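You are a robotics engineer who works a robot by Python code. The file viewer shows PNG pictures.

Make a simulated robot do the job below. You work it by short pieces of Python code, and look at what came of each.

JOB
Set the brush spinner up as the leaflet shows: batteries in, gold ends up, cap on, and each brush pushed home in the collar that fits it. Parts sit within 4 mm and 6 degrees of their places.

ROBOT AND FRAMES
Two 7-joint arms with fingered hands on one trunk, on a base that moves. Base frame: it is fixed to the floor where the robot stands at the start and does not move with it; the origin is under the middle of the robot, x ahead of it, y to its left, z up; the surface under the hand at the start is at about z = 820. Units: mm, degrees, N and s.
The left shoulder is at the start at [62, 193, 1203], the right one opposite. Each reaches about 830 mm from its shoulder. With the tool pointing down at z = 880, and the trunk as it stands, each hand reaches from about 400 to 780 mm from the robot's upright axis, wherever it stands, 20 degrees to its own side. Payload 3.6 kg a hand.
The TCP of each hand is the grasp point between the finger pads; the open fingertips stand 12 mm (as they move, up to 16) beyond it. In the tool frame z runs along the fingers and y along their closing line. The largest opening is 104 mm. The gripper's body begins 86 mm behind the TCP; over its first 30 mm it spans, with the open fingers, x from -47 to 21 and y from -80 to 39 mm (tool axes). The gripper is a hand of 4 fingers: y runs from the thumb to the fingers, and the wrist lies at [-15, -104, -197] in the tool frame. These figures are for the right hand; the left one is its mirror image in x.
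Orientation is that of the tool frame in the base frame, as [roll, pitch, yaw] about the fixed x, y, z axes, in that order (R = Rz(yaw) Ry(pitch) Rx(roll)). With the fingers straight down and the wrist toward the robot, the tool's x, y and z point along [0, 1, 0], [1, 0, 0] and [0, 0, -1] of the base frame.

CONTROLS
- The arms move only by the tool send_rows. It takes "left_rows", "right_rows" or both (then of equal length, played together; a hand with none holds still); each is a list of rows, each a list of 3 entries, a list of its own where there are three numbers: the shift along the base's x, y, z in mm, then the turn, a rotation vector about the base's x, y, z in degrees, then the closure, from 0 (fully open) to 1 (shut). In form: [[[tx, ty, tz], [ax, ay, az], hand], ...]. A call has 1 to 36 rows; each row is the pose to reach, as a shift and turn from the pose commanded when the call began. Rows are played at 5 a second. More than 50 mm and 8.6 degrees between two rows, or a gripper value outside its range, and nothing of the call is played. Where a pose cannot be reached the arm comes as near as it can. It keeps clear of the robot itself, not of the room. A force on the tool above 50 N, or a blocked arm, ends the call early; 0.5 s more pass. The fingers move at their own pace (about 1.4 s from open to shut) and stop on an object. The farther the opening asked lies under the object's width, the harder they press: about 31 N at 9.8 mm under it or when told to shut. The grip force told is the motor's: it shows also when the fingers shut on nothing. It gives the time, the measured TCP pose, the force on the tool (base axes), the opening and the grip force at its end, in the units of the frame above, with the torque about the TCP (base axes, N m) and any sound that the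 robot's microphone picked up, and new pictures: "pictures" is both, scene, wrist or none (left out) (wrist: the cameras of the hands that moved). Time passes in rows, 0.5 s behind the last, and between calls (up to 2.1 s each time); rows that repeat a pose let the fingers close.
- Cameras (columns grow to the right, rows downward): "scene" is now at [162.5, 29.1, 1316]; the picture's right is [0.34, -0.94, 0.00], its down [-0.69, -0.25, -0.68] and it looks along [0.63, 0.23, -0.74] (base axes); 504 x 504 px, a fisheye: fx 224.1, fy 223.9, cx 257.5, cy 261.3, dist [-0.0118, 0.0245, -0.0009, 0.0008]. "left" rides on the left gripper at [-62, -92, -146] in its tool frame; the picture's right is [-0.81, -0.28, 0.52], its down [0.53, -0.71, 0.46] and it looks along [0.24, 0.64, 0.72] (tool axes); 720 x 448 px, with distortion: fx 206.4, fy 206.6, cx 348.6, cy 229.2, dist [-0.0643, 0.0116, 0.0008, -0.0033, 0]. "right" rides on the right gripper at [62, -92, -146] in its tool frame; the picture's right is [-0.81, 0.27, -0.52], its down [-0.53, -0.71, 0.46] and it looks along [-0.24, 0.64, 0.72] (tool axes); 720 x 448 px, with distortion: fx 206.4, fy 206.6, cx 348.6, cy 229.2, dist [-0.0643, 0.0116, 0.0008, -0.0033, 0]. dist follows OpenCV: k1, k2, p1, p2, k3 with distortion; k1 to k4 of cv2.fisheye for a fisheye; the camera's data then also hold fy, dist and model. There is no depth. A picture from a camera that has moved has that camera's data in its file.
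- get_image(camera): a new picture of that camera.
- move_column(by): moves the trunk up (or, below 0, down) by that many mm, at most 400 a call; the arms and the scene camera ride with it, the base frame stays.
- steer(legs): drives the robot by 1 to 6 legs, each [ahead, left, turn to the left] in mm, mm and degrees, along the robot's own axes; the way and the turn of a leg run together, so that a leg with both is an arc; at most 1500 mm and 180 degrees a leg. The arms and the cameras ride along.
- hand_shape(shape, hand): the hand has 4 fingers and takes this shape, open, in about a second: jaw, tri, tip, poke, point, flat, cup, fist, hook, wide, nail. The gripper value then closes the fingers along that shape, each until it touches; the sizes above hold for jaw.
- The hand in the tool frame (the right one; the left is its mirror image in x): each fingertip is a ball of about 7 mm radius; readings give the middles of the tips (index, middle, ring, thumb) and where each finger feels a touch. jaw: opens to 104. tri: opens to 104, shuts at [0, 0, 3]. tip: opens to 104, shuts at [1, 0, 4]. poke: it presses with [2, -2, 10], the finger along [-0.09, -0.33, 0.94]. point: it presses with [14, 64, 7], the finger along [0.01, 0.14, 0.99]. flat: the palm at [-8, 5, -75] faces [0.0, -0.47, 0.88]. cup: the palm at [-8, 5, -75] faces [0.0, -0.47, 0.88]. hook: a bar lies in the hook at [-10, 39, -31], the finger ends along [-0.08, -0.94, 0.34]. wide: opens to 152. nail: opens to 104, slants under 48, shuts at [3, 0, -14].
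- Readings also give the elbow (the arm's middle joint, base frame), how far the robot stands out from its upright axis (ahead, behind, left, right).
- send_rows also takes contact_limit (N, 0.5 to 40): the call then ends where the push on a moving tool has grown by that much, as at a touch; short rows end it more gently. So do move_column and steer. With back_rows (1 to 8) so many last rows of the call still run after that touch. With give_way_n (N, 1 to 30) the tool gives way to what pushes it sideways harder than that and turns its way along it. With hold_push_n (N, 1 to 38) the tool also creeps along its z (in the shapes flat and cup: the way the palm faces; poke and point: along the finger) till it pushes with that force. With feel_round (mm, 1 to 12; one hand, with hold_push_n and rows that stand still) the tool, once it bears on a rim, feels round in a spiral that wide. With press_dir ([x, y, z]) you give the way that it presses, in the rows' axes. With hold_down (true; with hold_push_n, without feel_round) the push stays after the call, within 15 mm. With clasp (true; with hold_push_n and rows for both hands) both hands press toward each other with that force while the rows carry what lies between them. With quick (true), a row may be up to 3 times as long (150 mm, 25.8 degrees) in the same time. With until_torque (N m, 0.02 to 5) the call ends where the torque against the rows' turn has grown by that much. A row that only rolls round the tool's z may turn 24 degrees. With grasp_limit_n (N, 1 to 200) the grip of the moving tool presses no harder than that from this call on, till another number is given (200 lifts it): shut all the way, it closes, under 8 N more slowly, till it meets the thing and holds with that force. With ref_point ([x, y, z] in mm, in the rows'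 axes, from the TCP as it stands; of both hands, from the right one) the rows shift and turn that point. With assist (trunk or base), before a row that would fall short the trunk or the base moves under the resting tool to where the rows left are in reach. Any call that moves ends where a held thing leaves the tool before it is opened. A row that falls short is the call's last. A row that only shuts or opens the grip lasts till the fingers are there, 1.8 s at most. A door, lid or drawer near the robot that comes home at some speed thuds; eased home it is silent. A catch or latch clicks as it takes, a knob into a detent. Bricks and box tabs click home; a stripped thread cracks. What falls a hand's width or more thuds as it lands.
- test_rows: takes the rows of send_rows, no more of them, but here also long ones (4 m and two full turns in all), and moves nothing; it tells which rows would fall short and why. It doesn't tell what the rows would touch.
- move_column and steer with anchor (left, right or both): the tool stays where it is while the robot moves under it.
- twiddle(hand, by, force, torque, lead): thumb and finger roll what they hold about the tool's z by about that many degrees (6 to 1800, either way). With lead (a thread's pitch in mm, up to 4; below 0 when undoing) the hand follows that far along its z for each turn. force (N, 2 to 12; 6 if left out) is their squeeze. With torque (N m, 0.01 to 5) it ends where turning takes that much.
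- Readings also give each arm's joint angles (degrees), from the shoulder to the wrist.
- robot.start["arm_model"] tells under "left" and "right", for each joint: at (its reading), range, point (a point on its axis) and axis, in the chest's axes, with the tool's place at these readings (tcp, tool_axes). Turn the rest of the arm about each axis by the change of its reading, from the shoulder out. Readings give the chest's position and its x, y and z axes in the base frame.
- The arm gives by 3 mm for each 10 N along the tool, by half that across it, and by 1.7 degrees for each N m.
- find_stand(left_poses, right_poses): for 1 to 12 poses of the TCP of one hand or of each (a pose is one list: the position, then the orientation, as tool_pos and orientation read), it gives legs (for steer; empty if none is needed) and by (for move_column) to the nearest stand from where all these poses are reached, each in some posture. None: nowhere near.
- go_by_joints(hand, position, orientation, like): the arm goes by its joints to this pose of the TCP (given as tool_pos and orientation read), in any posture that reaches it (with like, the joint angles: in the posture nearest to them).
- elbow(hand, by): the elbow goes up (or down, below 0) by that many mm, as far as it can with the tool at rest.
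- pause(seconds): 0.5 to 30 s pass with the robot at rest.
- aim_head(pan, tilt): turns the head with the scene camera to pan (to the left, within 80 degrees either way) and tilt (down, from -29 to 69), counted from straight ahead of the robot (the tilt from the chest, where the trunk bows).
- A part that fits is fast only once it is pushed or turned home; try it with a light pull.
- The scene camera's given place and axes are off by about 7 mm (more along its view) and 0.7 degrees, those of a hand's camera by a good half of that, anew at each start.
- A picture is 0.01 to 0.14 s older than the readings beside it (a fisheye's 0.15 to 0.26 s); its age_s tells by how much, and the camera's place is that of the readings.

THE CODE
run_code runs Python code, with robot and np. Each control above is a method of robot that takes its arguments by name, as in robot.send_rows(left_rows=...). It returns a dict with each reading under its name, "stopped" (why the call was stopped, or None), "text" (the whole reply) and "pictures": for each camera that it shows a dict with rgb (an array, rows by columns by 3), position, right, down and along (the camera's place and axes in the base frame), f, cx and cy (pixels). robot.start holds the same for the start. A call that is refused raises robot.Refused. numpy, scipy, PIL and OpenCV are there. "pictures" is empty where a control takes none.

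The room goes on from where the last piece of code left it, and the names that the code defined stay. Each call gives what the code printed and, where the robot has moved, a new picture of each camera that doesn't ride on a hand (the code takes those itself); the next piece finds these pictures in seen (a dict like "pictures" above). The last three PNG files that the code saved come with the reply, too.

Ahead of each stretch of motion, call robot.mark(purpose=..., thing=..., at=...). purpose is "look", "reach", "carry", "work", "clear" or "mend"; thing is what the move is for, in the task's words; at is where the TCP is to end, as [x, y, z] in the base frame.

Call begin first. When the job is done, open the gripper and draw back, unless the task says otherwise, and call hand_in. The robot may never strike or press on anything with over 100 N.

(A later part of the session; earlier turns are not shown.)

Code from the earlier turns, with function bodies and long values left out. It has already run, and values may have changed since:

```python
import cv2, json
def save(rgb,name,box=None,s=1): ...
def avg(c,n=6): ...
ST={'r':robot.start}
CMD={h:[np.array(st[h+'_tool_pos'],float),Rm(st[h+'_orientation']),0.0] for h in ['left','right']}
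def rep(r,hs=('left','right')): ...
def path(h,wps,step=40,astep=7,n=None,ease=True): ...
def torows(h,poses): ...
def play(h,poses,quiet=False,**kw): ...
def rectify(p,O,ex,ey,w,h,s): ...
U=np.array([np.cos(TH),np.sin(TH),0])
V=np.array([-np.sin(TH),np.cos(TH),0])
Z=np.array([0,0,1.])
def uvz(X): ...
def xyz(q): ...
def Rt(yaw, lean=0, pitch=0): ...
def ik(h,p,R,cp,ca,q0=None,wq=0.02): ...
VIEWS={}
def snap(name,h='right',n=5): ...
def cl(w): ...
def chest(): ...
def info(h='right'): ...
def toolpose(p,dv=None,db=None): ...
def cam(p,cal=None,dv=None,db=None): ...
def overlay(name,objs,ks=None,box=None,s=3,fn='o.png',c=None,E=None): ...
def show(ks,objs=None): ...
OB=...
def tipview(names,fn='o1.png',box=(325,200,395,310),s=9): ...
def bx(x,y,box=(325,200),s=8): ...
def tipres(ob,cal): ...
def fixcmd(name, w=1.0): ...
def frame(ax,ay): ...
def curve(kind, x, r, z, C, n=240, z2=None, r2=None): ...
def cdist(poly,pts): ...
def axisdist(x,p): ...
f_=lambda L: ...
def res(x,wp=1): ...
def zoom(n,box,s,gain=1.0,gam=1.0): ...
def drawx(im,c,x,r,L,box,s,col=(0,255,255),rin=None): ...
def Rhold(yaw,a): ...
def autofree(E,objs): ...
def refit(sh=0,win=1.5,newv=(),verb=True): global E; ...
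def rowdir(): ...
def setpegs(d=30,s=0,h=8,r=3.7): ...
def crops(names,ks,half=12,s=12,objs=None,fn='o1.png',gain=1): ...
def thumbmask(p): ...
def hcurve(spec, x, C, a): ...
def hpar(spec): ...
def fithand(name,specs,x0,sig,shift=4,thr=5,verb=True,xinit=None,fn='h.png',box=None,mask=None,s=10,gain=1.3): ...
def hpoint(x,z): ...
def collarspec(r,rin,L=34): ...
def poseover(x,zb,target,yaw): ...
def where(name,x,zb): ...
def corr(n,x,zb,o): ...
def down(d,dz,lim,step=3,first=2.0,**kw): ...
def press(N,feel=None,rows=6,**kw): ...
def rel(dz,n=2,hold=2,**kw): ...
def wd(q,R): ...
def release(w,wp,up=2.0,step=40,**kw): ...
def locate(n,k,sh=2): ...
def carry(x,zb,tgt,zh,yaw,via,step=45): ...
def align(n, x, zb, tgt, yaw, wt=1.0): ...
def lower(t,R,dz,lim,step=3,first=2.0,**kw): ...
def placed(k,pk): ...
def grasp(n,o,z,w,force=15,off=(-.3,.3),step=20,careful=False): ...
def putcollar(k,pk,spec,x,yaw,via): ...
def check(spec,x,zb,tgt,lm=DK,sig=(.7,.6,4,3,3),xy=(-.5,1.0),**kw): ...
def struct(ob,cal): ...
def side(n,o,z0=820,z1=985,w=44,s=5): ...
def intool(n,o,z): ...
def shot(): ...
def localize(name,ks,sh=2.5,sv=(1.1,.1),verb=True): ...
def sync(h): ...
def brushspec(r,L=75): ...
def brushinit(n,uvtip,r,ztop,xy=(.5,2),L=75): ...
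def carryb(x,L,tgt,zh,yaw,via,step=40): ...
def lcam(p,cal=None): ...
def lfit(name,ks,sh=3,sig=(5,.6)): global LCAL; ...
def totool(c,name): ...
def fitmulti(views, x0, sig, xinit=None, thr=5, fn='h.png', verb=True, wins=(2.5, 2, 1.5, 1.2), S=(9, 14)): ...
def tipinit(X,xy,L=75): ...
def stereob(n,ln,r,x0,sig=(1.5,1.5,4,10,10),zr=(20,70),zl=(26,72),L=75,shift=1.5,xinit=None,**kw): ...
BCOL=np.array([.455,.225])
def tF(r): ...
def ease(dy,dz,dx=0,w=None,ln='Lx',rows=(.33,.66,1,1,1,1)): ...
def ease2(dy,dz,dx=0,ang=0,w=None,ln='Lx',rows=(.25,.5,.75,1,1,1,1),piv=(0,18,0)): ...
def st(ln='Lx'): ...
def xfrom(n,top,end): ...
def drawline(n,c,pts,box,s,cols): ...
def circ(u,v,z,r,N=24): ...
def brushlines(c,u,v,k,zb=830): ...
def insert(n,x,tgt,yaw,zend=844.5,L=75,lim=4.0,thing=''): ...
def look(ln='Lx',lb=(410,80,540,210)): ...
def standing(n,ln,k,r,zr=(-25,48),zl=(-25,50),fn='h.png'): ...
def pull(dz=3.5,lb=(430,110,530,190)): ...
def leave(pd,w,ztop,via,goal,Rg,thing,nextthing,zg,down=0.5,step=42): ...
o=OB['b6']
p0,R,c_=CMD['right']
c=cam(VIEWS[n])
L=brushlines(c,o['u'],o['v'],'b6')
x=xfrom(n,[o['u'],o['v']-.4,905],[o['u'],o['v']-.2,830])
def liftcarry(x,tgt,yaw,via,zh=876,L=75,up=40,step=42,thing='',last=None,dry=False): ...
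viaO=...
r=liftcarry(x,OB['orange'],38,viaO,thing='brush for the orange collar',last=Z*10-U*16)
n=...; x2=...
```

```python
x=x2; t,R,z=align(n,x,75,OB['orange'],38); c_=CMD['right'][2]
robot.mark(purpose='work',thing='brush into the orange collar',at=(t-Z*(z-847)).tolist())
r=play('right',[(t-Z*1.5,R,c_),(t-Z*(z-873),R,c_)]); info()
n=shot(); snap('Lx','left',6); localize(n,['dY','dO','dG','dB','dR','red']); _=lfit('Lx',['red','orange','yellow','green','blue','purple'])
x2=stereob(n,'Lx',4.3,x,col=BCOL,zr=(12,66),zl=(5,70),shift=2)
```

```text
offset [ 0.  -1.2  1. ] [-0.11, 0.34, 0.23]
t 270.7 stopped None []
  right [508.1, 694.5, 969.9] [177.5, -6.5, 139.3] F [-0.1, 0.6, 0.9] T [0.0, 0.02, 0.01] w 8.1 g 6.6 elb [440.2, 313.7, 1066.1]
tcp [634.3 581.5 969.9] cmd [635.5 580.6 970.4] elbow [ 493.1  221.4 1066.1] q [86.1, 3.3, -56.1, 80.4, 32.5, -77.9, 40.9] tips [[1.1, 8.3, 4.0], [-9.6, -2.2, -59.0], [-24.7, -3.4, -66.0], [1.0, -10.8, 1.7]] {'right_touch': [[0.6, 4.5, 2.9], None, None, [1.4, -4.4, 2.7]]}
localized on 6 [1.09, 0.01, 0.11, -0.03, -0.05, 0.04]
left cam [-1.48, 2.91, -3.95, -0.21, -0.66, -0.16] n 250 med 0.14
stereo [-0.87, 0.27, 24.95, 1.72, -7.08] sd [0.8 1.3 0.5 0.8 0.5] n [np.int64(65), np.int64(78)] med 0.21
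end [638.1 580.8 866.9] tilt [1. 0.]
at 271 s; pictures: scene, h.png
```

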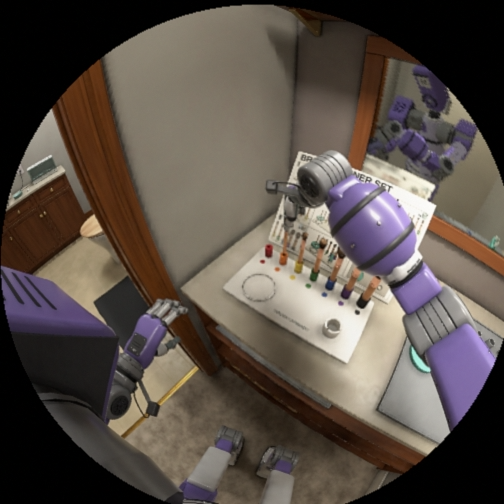

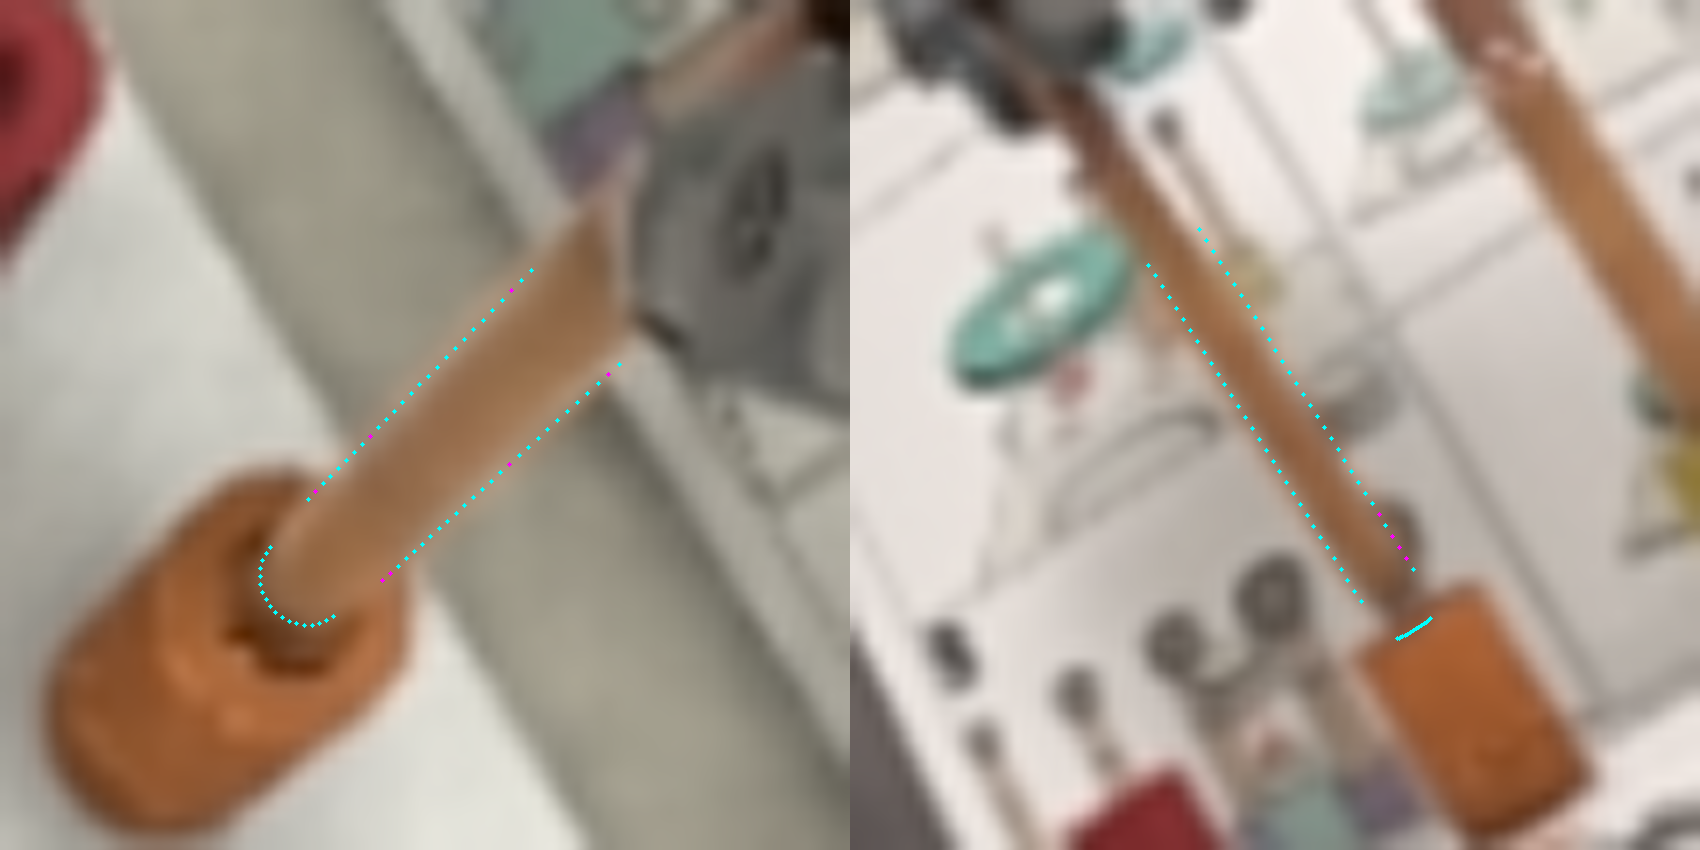

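```python
x0=x.copy(); x0[2]=19.0
x2=stereob(n,'Lx',4.3,x0,sig=(.8,.8,.01,10,10),col=BCOL,zr=(12,66),zl=(5,68),shift=1.0)
print(where(n,x,75))
overlay(n,OB,['orange','red','dO','dR','dY'],box=(270,240,360,330),s=11,fn='o1.png')
```

```text
stereo [-0.18, -0.3, 19.0, 2.73, -6.76] sd [0.5 0.7 0.  0.5 0.4] n [np.int64(65), np.int64(75)] med 0.37
end [635.5 580.4 872.9] tilt [ 0.  -0.3]
(array([635.5, 580.3, 873. ]), array([ 0.,  0., -1.]))
at 271 s; pictures: h.png, o1.png
```

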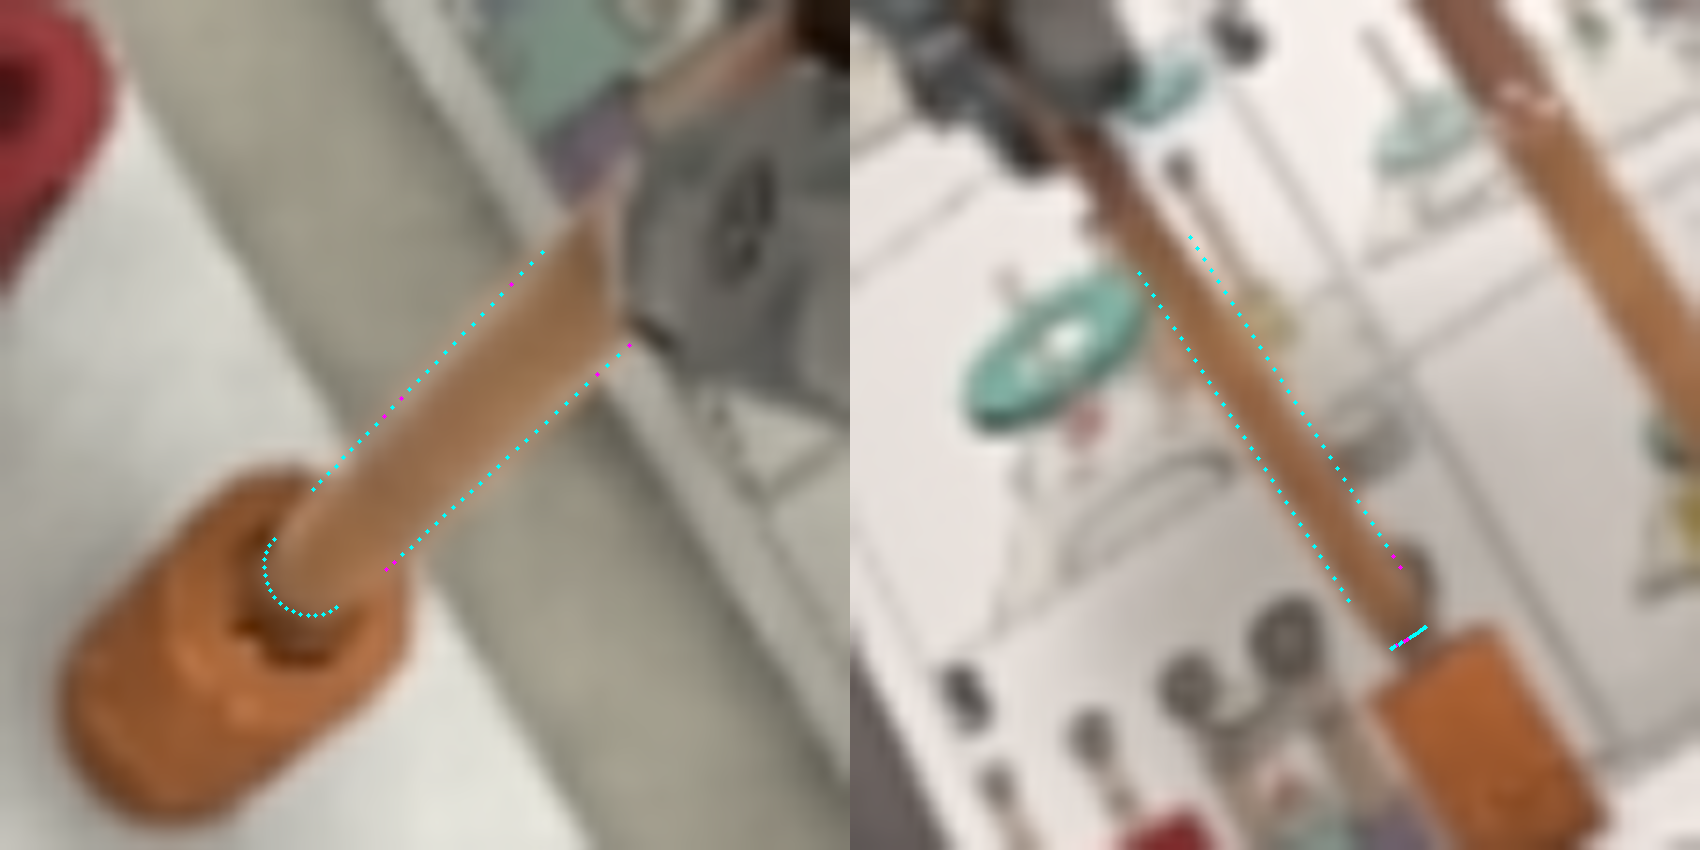

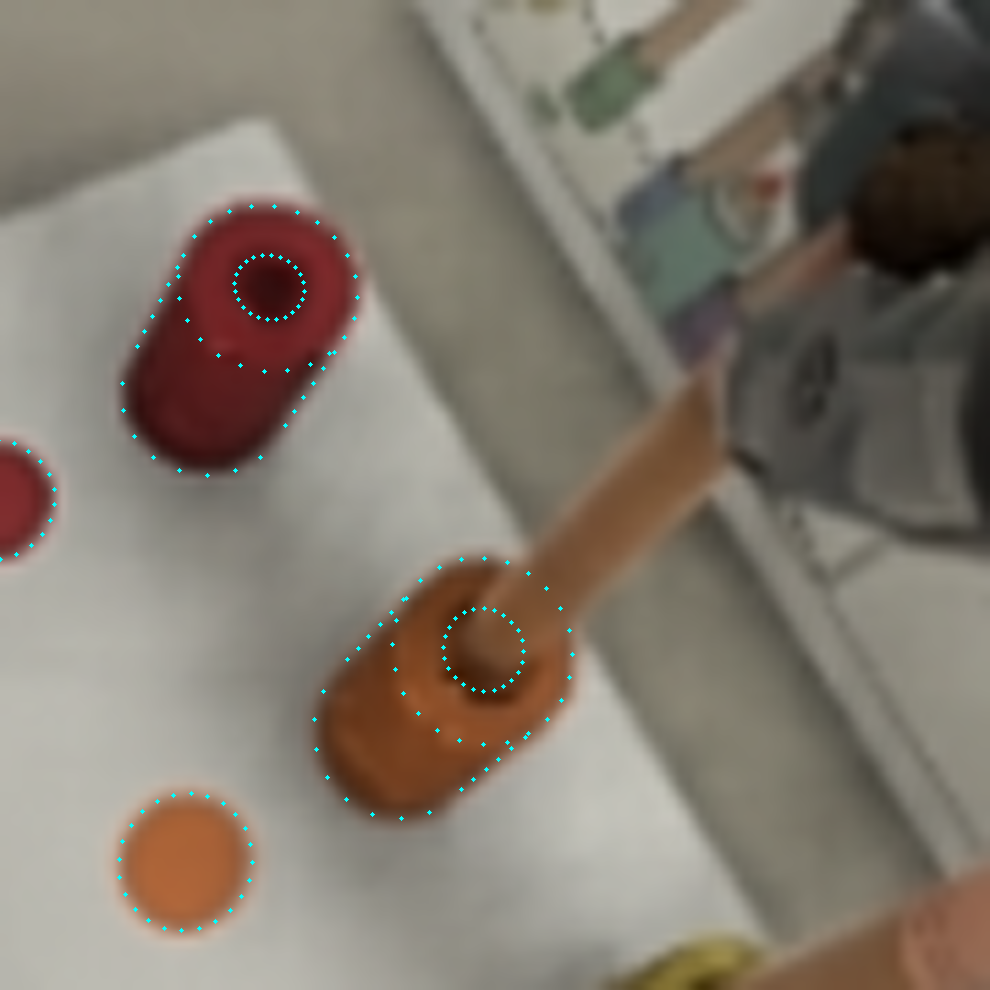

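```python
p0,R,c_=CMD['right']; t=p0-U*.3-V*.3
r=play('right',[(t-Z*d,R,c_) for d in np.r_[2,4,np.arange(7,28,3.5),28.5]],contact_limit=4); info(); print('end z',872.9-(969.9-r['right_tool_pos'][2]))
n=look(lb=(370,100,490,220))
if r.get('heard'): pd=pull(lb=(390,140,490,220))
```

```text
t 273.2 stopped stopped in row 9 (right hand): the force on the tool changed by as much as was asked; the commanded pose now lies on the row's line, as far along as the tool got [('heard', 'snap')]
  right [509.5, 694.7, 946.7] [177.5, -6.5, 139.3] F [0.0, 0.7, 0.0] T [0.02, 0.0, 0.02] w 7.2 g 7.0 elb [436.8, 305.1, 1057.5]
tcp [635.7 581.4 946.7] cmd [635.7 581.4 946.7] elbow [ 488.1  213.6 1057.5] q [84.5, 3.9, -58.1, 79.5, 31.7, -74.8, 41.6] tips [[1.1, 8.3, 4.0], [-9.6, -2.2, -59.0], [-24.7, -3.4, -66.0], [1.3, -10.9, 2.5]] {'right_touch': [[0.8, 3.3, 3.0], None, None, [1.2, -5.2, 2.9]]}
end z 849.7
t 274.2 stopped None []
  right [509.7, 694.8, 950.3] [177.5, -6.5, 139.3] F [0.5, 0.2, -0.2] T [0.01, -0.02, 0.03] w 7.2 g 6.4 elb [438.0, 307.7, 1061.1]
mean F [-0.3, 0.08, 0.01]
at 274 s; pictures: scene, o1.png
```

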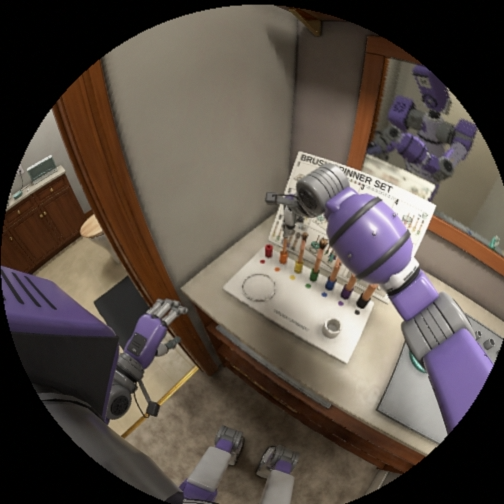

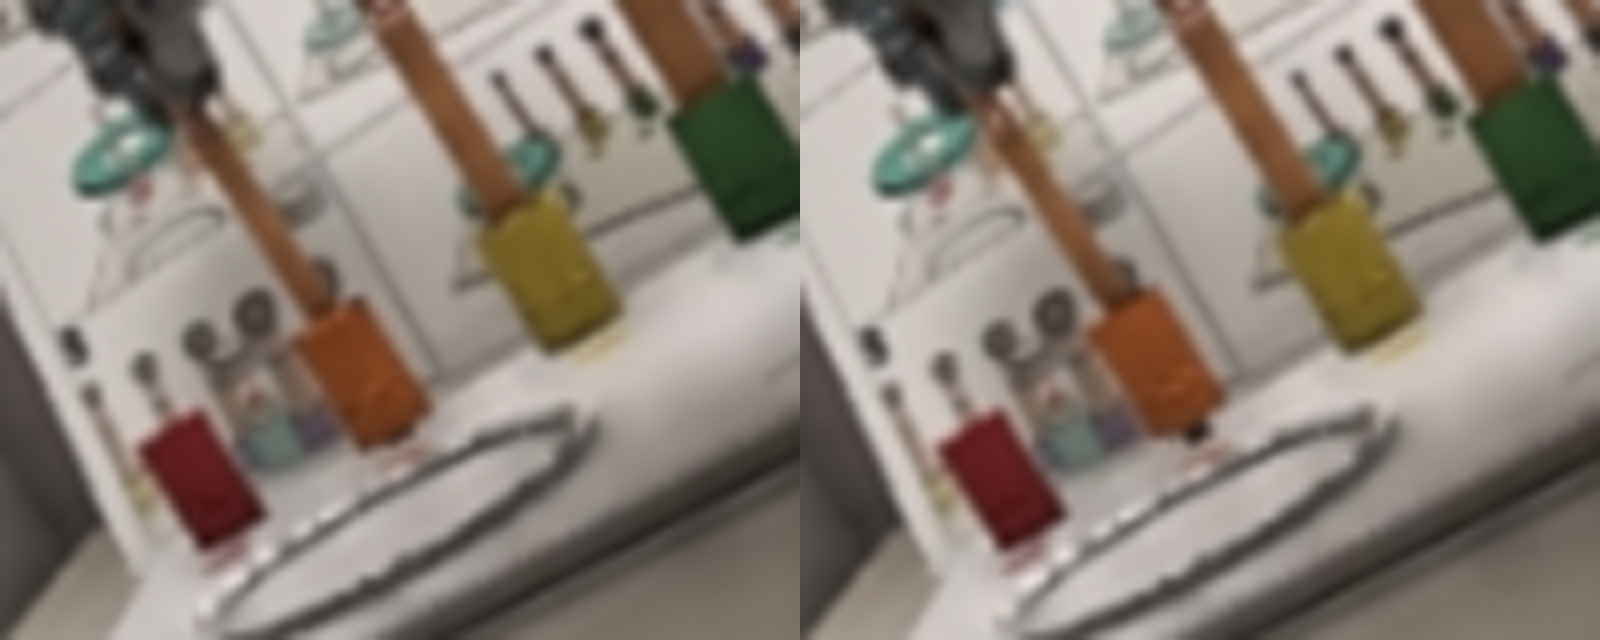

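```python
am=robot.start['arm_model']['right']
print({k:v for k,v in am.items() if k!='joints'} if isinstance(am,dict) else am)
try:
    for j in am['joints']: print(j)
except Exception as e: print(e)
cp,ca=chest() if len(chest())==2 else chest()[:2]
print(cp,ca)
q0=ST['r']['right_joint angles']
print(ik('right',xyz([632.7,630,945]),Rt(90,-90),cp,ca,q0))
```

```text
{'at': [75.13, 9.05, -31.22, 108.97, 15.91, -114.92, 36.18], 'range': [[-66.0, 170.0], [-23.0, 147.0], [-147.0, 147.0], [2.0, 144.0], [-164.0, 164.0], [-115.0, 115.0], [-172.0, 172.0]], 'point': [[20.0, -124.6, 0.0], [20.0, -192.6, 0.0], [109.3, -207.3, -23.7], [326.5, -226.7, -55.6], [353.0, -176.9, 22.9], [347.5, -72.1, 188.2], [396.1, -72.1, 162.4]], 'axis': [[0.0, -1.0, 0.0], [-0.2566, 0.0, -0.9665], [0.9545, -0.1573, -0.2534], [0.003, -0.8445, 0.5355], [-0.0283, 0.5353, 0.8442], [0.2769, -0.8073, 0.5211], [0.883, -0.0002, -0.4694]], 'slides': [False, False, False, False, False, False, False], 'tcp': [525.5, -57.1, 53.6], 'tool_axes': [[0.0003, 1.0, 0.0001], [0.9063, -0.0003, 0.4227], [0.4227, 0.0, -0.9063]]}
'joints'
[  86.5  328.2 1213.1] [[ 0.8 -0.5  0.4]
 [ 0.4  0.9  0.2]
 [-0.4  0.   0.9]]
(array([ 72.5,  -2.6, -82.9,  74.6, -45.5, -56.7,   4.2]), np.float64(0.0023026323029354816), array([377. , 318.7, 997.6]))
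at 274 s; pictures: none, as the robot has not moved
```

```python
for lean in (-50,-70,-90):
    for yaw in (50,70,90,105,120):
        R_=Rt(yaw,lean); p_=xyz([632.7,630,945]); q_,e_,el=ik('right',p_,R_,cp,ca,q0)
        print(lean,yaw,np.round(q_).astype(int).tolist(),round(e_,2),'elb',np.round(el).astype(int).tolist(),'wrist',np.round(uvz(p_+R_@[-15,-104,-197])).astype(int).tolist())
# hand outline in the left camera with a tool-frame grid in the plane x=0
n=shot(); snap('Lx','left',8); localize(n,['dY','dO','dG','dB','dR','red']); _=lfit('Lx',['red','yellow','green','blue','purple'])
t,R=toolpose(VIEWS[n]); c=lcam(VIEWS['Lx']); print('cam in tool',R.T@(c['position']-t))
im=rectify(c,t+R@[0,-180,-260],R[:,1],R[:,2],270,300,4).astype(np.uint8).copy()
for y in range(-180,91,20): cv2.line(im,(int((y+180)*4),0),(int((y+180)*4),1200),(0,255,255) if y else (255,0,0),1); cv2.putText(im,str(y),(int((y+180)*4)+2,1190),0,.45,(0,0,255),1)
for z in range(-260,41,20): cv2.line(im,(0,int((z+260)*4)),(1080,int((z+260)*4)),(0,255,255) if z else (255,0,0),1); cv2.putText(im,str(z),(2,int((z+260)*4)-2),0,.45,(0,0,255),1)
save(im,'o1.png')
```

```text
-50 50 [97, -23, -90, 49, 13, -82, 29] 3.9 elb [353, 426, 1120] wrist [458, 641, 1083]
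-50 70 [95, -10, -87, 69, 11, -74, 19] 0.01 elb [405, 378, 1101] wrist [464, 581, 1083]
-50 90 [91, 1, -83, 81, 15, -59, 2] 0.0 elb [437, 328, 1083] wrist [491, 526, 1083]
-50 105 [89, 7, -79, 83, 26, -46, -18] 0.0 elb [450, 298, 1074] wrist [523, 493, 1083]
-50 120 [89, 11, -75, 81, 50, -36, -48] 0.0 elb [458, 281, 1074] wrist [562, 469, 1083]
-70 50 [88, -23, -90, 51, -9, -86, 21] 22.8 elb [339, 418, 1082] wrist [428, 666, 1026]
-70 70 [84, -14, -86, 64, -16, -77, 11] 0.01 elb [366, 385, 1055] wrist [428, 594, 1026]
-70 90 [81, 0, -83, 82, -15, -60, 1] 0.0 elb [409, 323, 1034] wrist [453, 526, 1026]
-70 105 [79, 8, -78, 87, -8, -43, -11] 0.0 elb [427, 282, 1026] wrist [486, 483, 1026]
-70 120 [78, 13, -74, 86, 15, -25, -37] 0.0 elb [438, 255, 1025] wrist [529, 450, 1026]
-90 50 [80, -23, -90, 48, -32, -85, 12] 37.35 elb [321, 408, 1046] wrist [415, 677, 960]
-90 70 [75, -19, -86, 53, -43, -75, 9] 0.02 elb [326, 389, 1024] wrist [412, 600, 960]
-90 90 [72, -3, -83, 75, -46, -57, 4] 0.0 elb [377, 319, 998] wrist [436, 526, 960]
-90 105 [72, 6, -80, 82, -46, -38, 5] 0.0 elb [403, 276, 995] wrist [469, 479, 960]
-90 120 [72, 12, -76, 82, -54, -16, 12] 0.01 elb [417, 246, 997] wrist [514, 441, 960]
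localized on 6 [0.82, -0.37, -1.22, -0.02, -0.03, 0.04]
left cam [-1.2, 3.04, -4.18, -0.16, -0.69, -0.18] n 208 med 0.13
cam in tool [ 242.  -408.    59.6]
at 274 s; pictures: o1.png
```

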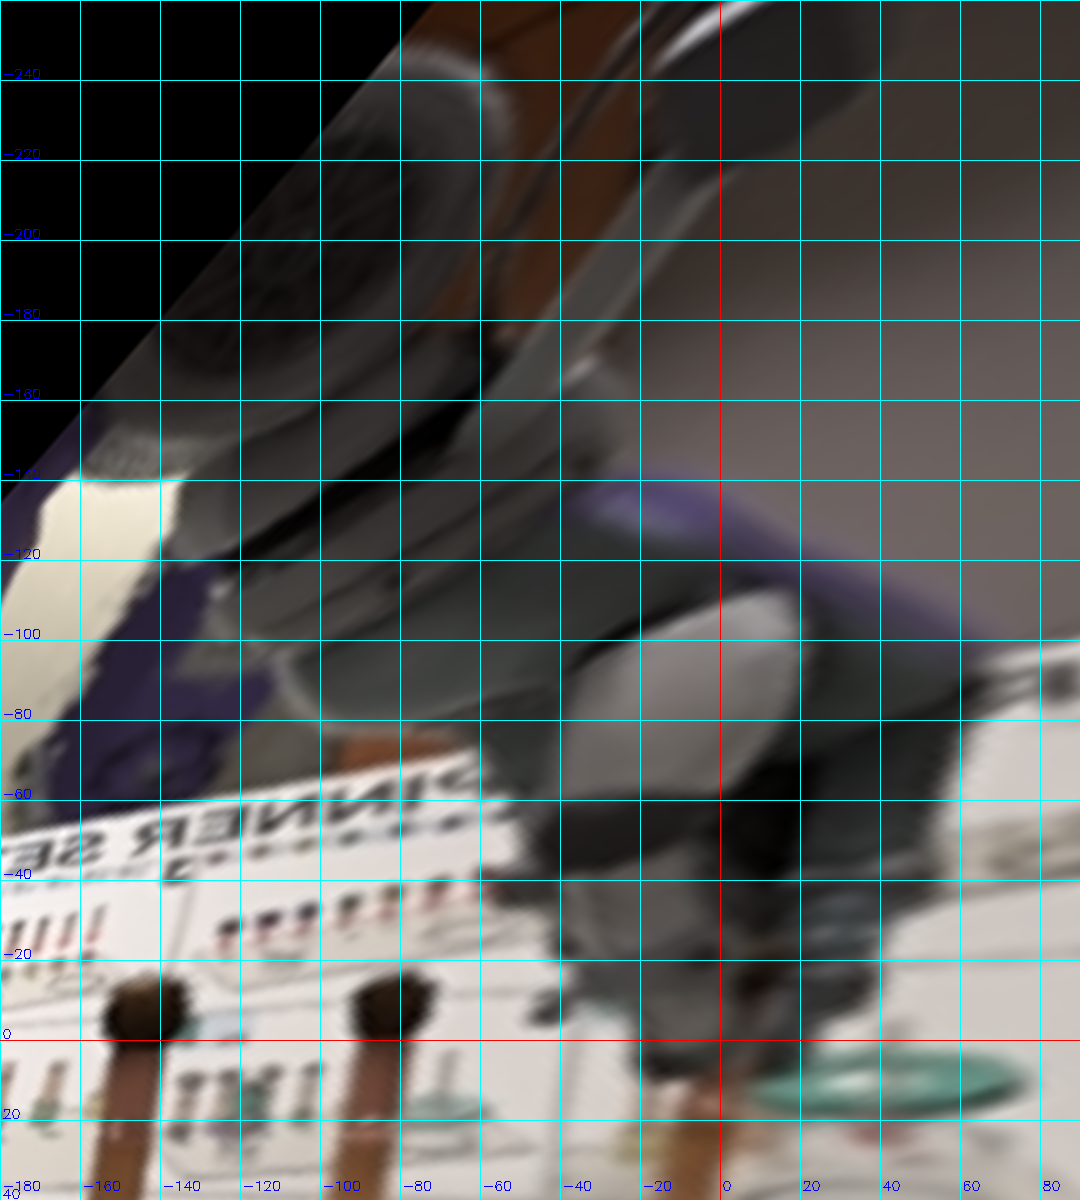

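```python
save(zoom(n,(0,0,720,448),2,1.4,.8),'o1.png')
save(zoom('Lx',(280,0,480,200),6,1.4,.75),'o2.png')
sc=avg('scene',6); VIEWS['Sx']=sc
save(zoom('Sx',(250,150,370,270),9,1.2,.85),'o3.png')
```

```text
at 274 s; pictures: o1.png, o2.png, o3.png
```

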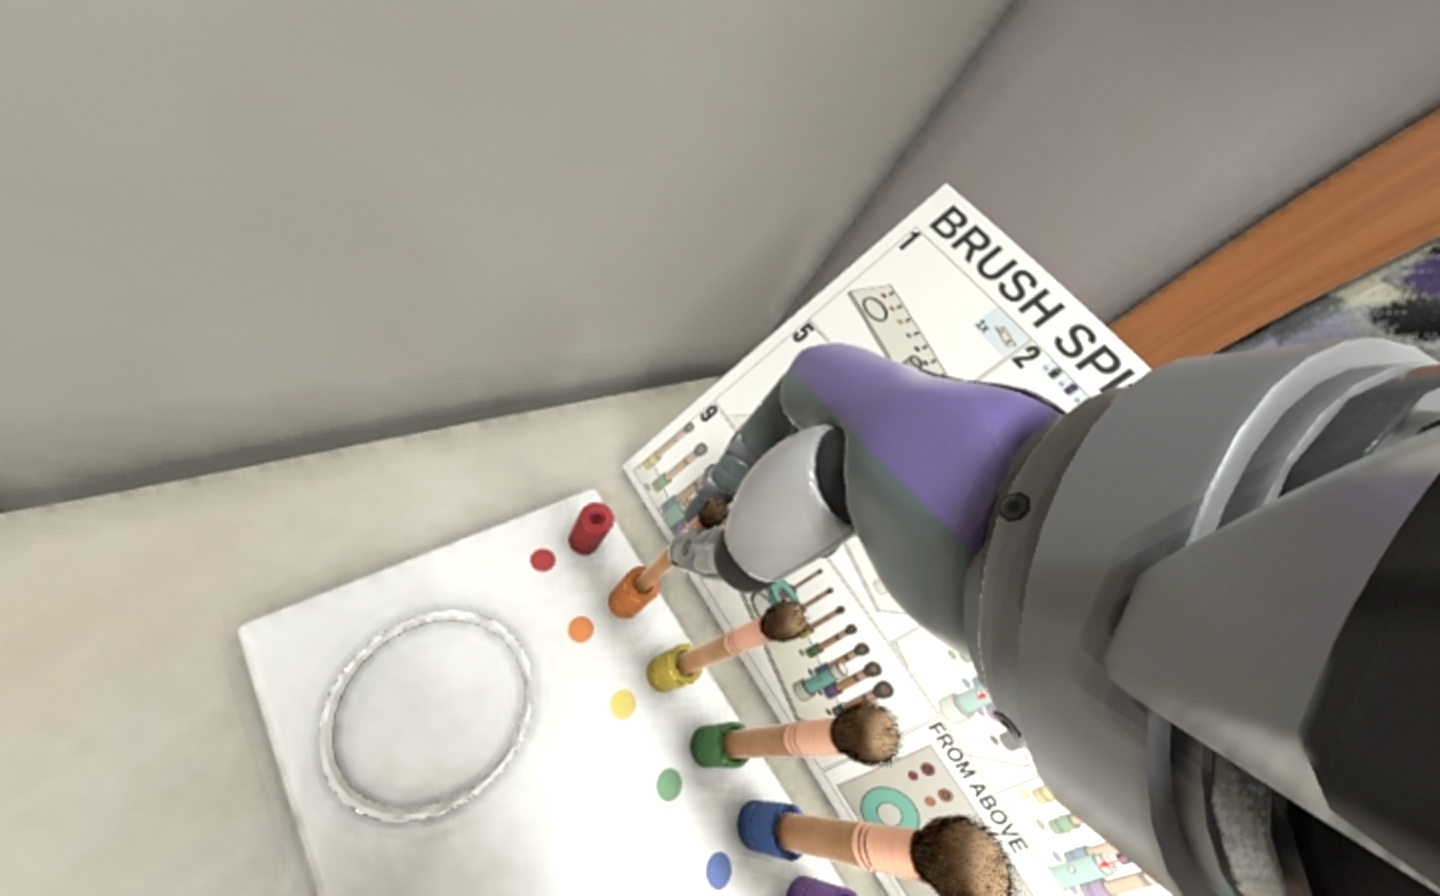

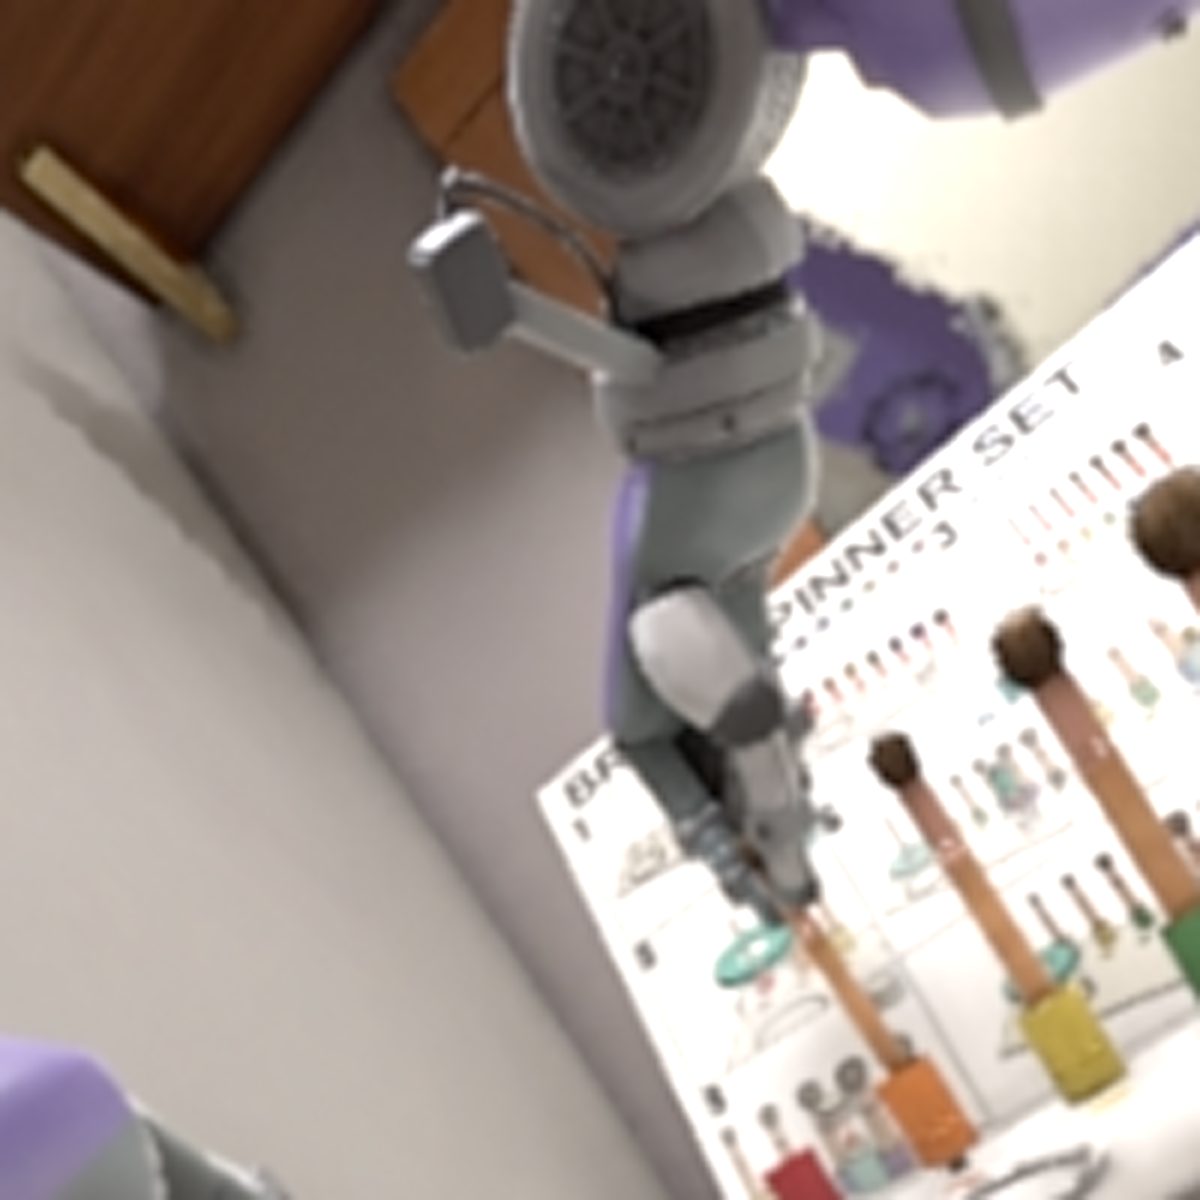

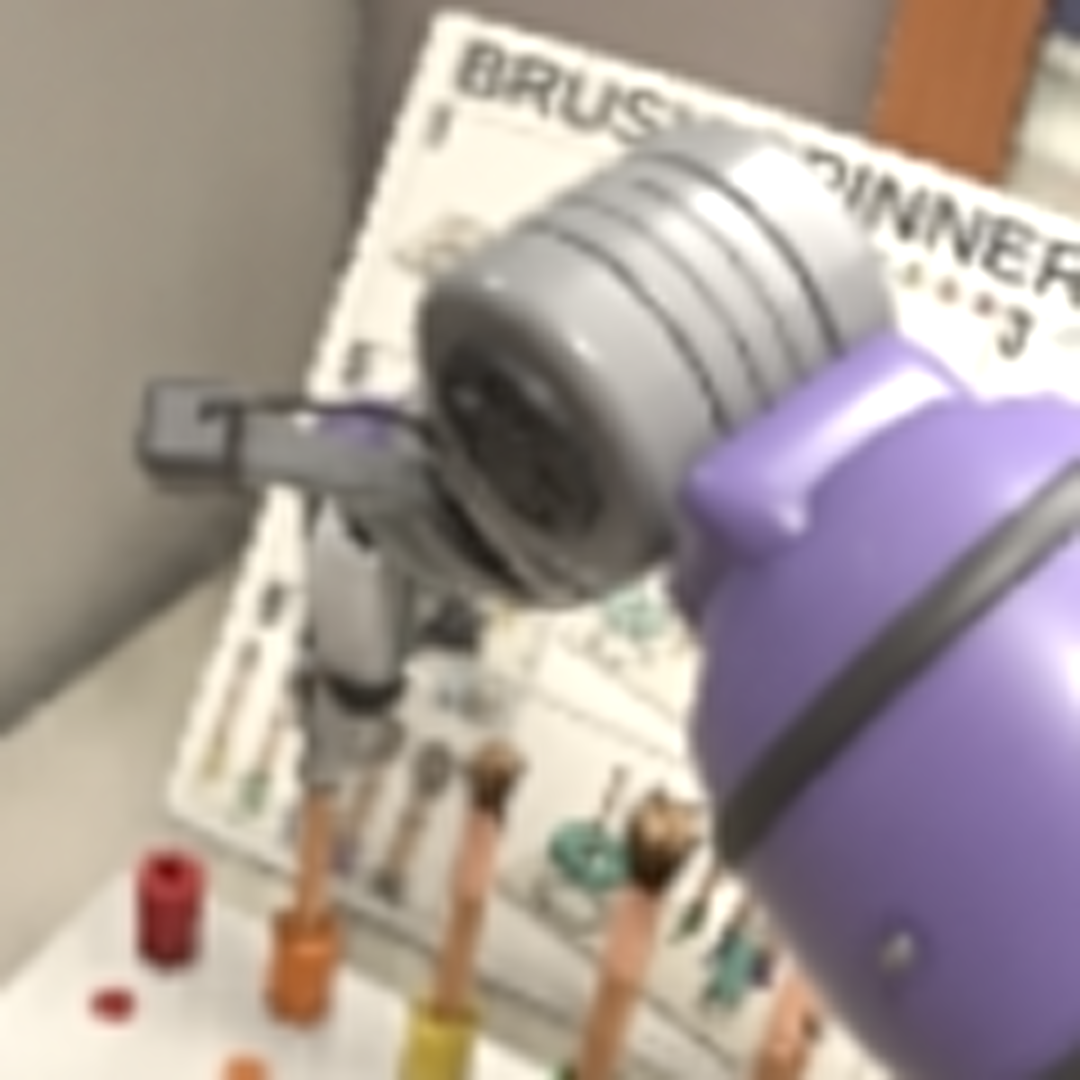

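```python
t,R=toolpose(VIEWS[n])
W=np.array([-15,-104,-197.]); a=np.array([0,0.4694,0.883]); e1=np.array([1,0,0.]); e2=np.cross(a,e1)
def ring(d,r): return [t+R@(W+a*d+r*(np.cos(k)*e1+np.sin(k)*e2)) for k in np.linspace(0,2*np.pi,41)]
C=np.array([62,-92,-146.]); r_=np.array([-0.81,0.27,-0.52]); d_=np.array([-0.53,-0.71,0.46]); a_=np.array([-0.24,0.64,0.72])
def box(w,h,l0,l1):
    sq=[(-1,-1),(1,-1),(1,1),(-1,1),(-1,-1)]
    F=[[C+r_*w/2*i+d_*h/2*j-a_*l for i,j in sq] for l in(l0,l1)]
    print('max x',max(p[0] for f in F for p in f))
    return [[t+R@p for p in f] for f in F]+[[t+R@F[0][k],t+R@F[1][k]] for k in range(4)]
L=[ring(d,28) for d in(68,78,88)]+box(20,20,2,32)
cols=[(0,255,0),(255,255,0),(255,0,0)]+[(0,255,255)]*6
save(drawline('Lx',lcam(VIEWS['Lx']),L,(330,10,440,110),10,cols),'o1.png')
save(drawline('Sx',VIEWS['Sx'],L,(255,175,335,235),13,cols),'o2.png')
save(drawline(n,cam(VIEWS[n]),L[:3],(400,130,720,448),3,cols),'o3.png')
```

```text
max x 83.07999999999998
at 274 s; pictures: o1.png, o2.png, o3.png
```

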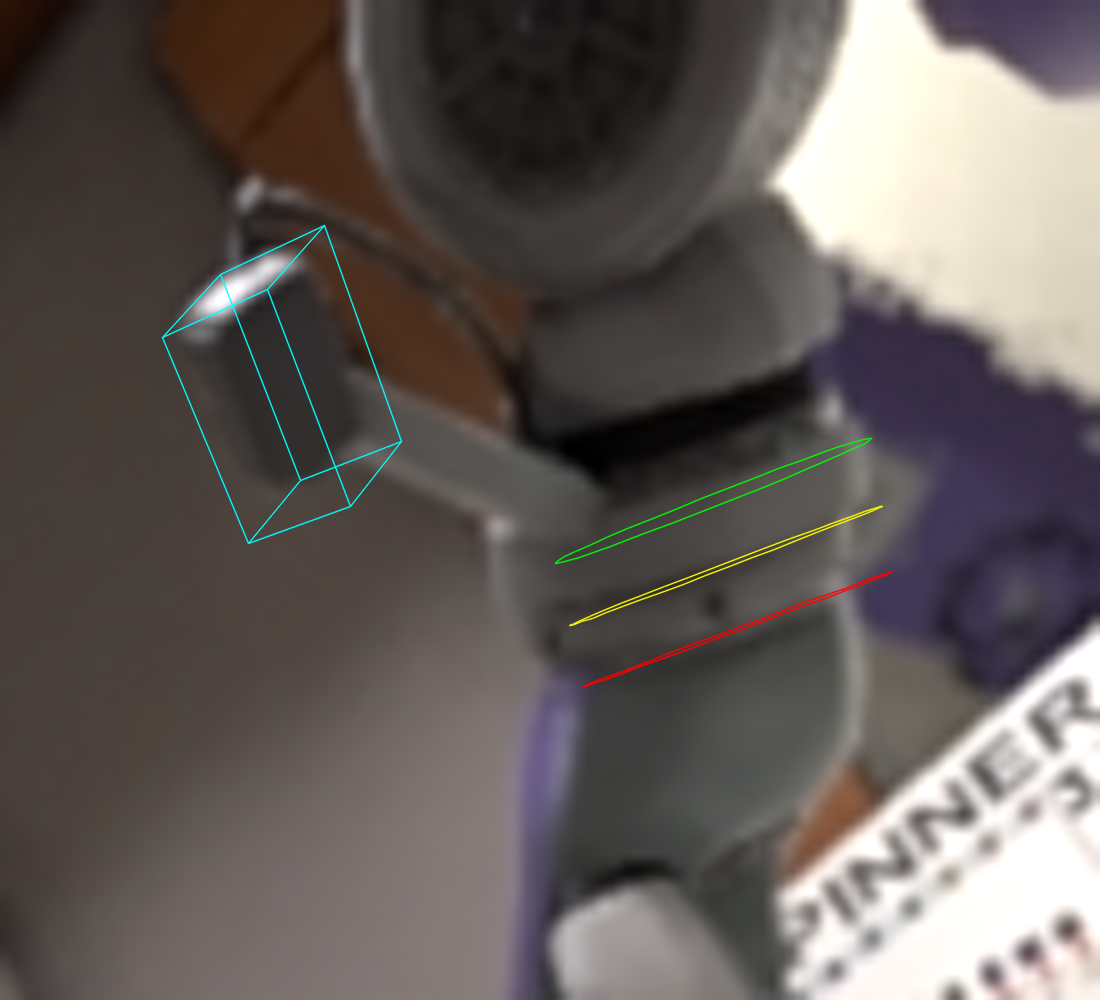

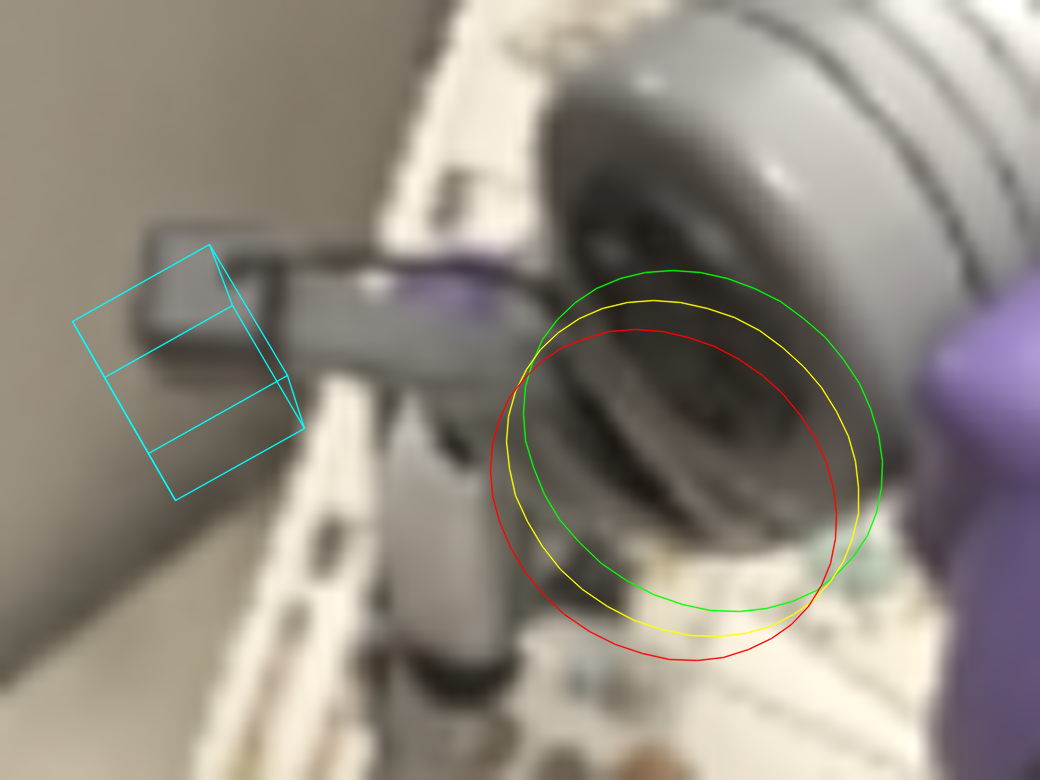

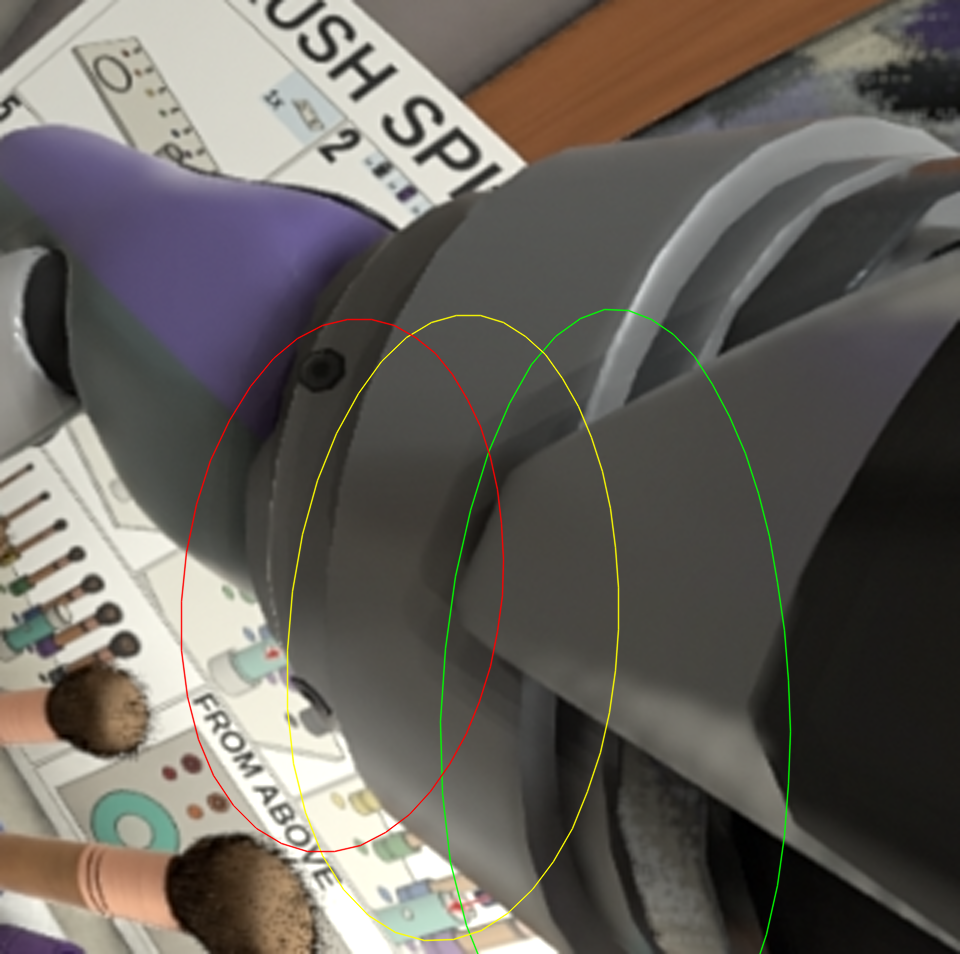

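```python
A=np.array([732.5,-25.7]); B=np.array([708.3,-136.3]); dirb=(B-A)/np.linalg.norm(B-A); g=A+dirb*69
print(g)
r=leave(pd,30,990,[([612,500,1018],Rt(30,5)),([610,340,1022],Rt(18,2)),([650,130,1010],Rt(2)),([705,-50,955],Rt(-16))],[g[0],g[1],888],Rt(-19),'brush in the orange collar','fallen brush for the red collar',828,down=2.5)
if r:
    r=robot.hand_shape(shape='nail',hand='right'); rep(r,('right',)); CMD['right'][2]=0.; info()
    n=shot(); localize(n,['ring','neck','body','cap','bat1','bat2','bowl'])
    c=cam(VIEWS[n]); L=[[xyz([*(A+dirb*s),833.3]) for s in np.linspace(0,116,8)],circ(*g,833.3,1.5),circ(*A,833.3,1.5)]
    save(drawline(n,c,L,(220,190,460,400),5,[(0,255,0)]*len(L)),'o1.png'); save(zoom(n,(160,100,620,448),2.5),'o2.png')
```

```text
[717.8 -93.1]
t 276.9 stopped None []
  right [507.7, 685.1, 995.2] [177.8, -6.1, 137.8] F [0.4, -0.3, 0.5] T [0.02, 0.01, 0.01] w 32.1 g 0.0 elb [445.5, 309.5, 1078.0]
t 281.2 stopped None []
  right [722.4, 48.0, 887.3] [-179.9, 0.1, 82.0] F [-0.2, 0.2, 0.6] T [0.02, -0.03, 0.01] w 32.1 g 0.1 elb [375.8, -86.2, 1171.4]
tcp [717.8 -94.5 887.3] cmd [717.8 -93.1 888. ] elbow [ 351.6 -158.2 1171.4] q [39.0, 86.0, -31.7, 93.5, 51.9, -48.9, 59.5] tips [[-0.3, 22.4, 4.2], [-7.6, -4.1, -47.1], [-24.9, -7.0, -55.4], [0.2, -23.3, 3.1]] {}
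t 282.1 stopped None []
  right [722.3, 48.0, 887.4] [180.0, 0.1, 82.0] F [-0.2, -0.2, -0.2] T [-0.03, -0.03, 0.01] w 102.0 g 0.1 elb [375.8, -86.2, 1171.4]
tcp [717.7 -94.5 887.4] cmd [717.8 -93.1 888. ] elbow [ 351.6 -158.2 1171.4] q [39.0, 86.0, -31.7, 93.5, 51.7, -48.9, 59.6] tips [[0.2, 57.3, 2.6], [-8.6, -3.8, -47.1], [-24.9, -7.0, -55.4], [-0.4, -58.8, 1.5]] {}
localized on 6 [0.46, 1.31, 0.18, -0.15, 0.08, 0.23]
at 282 s; pictures: scene, o1.png, o2.png
```

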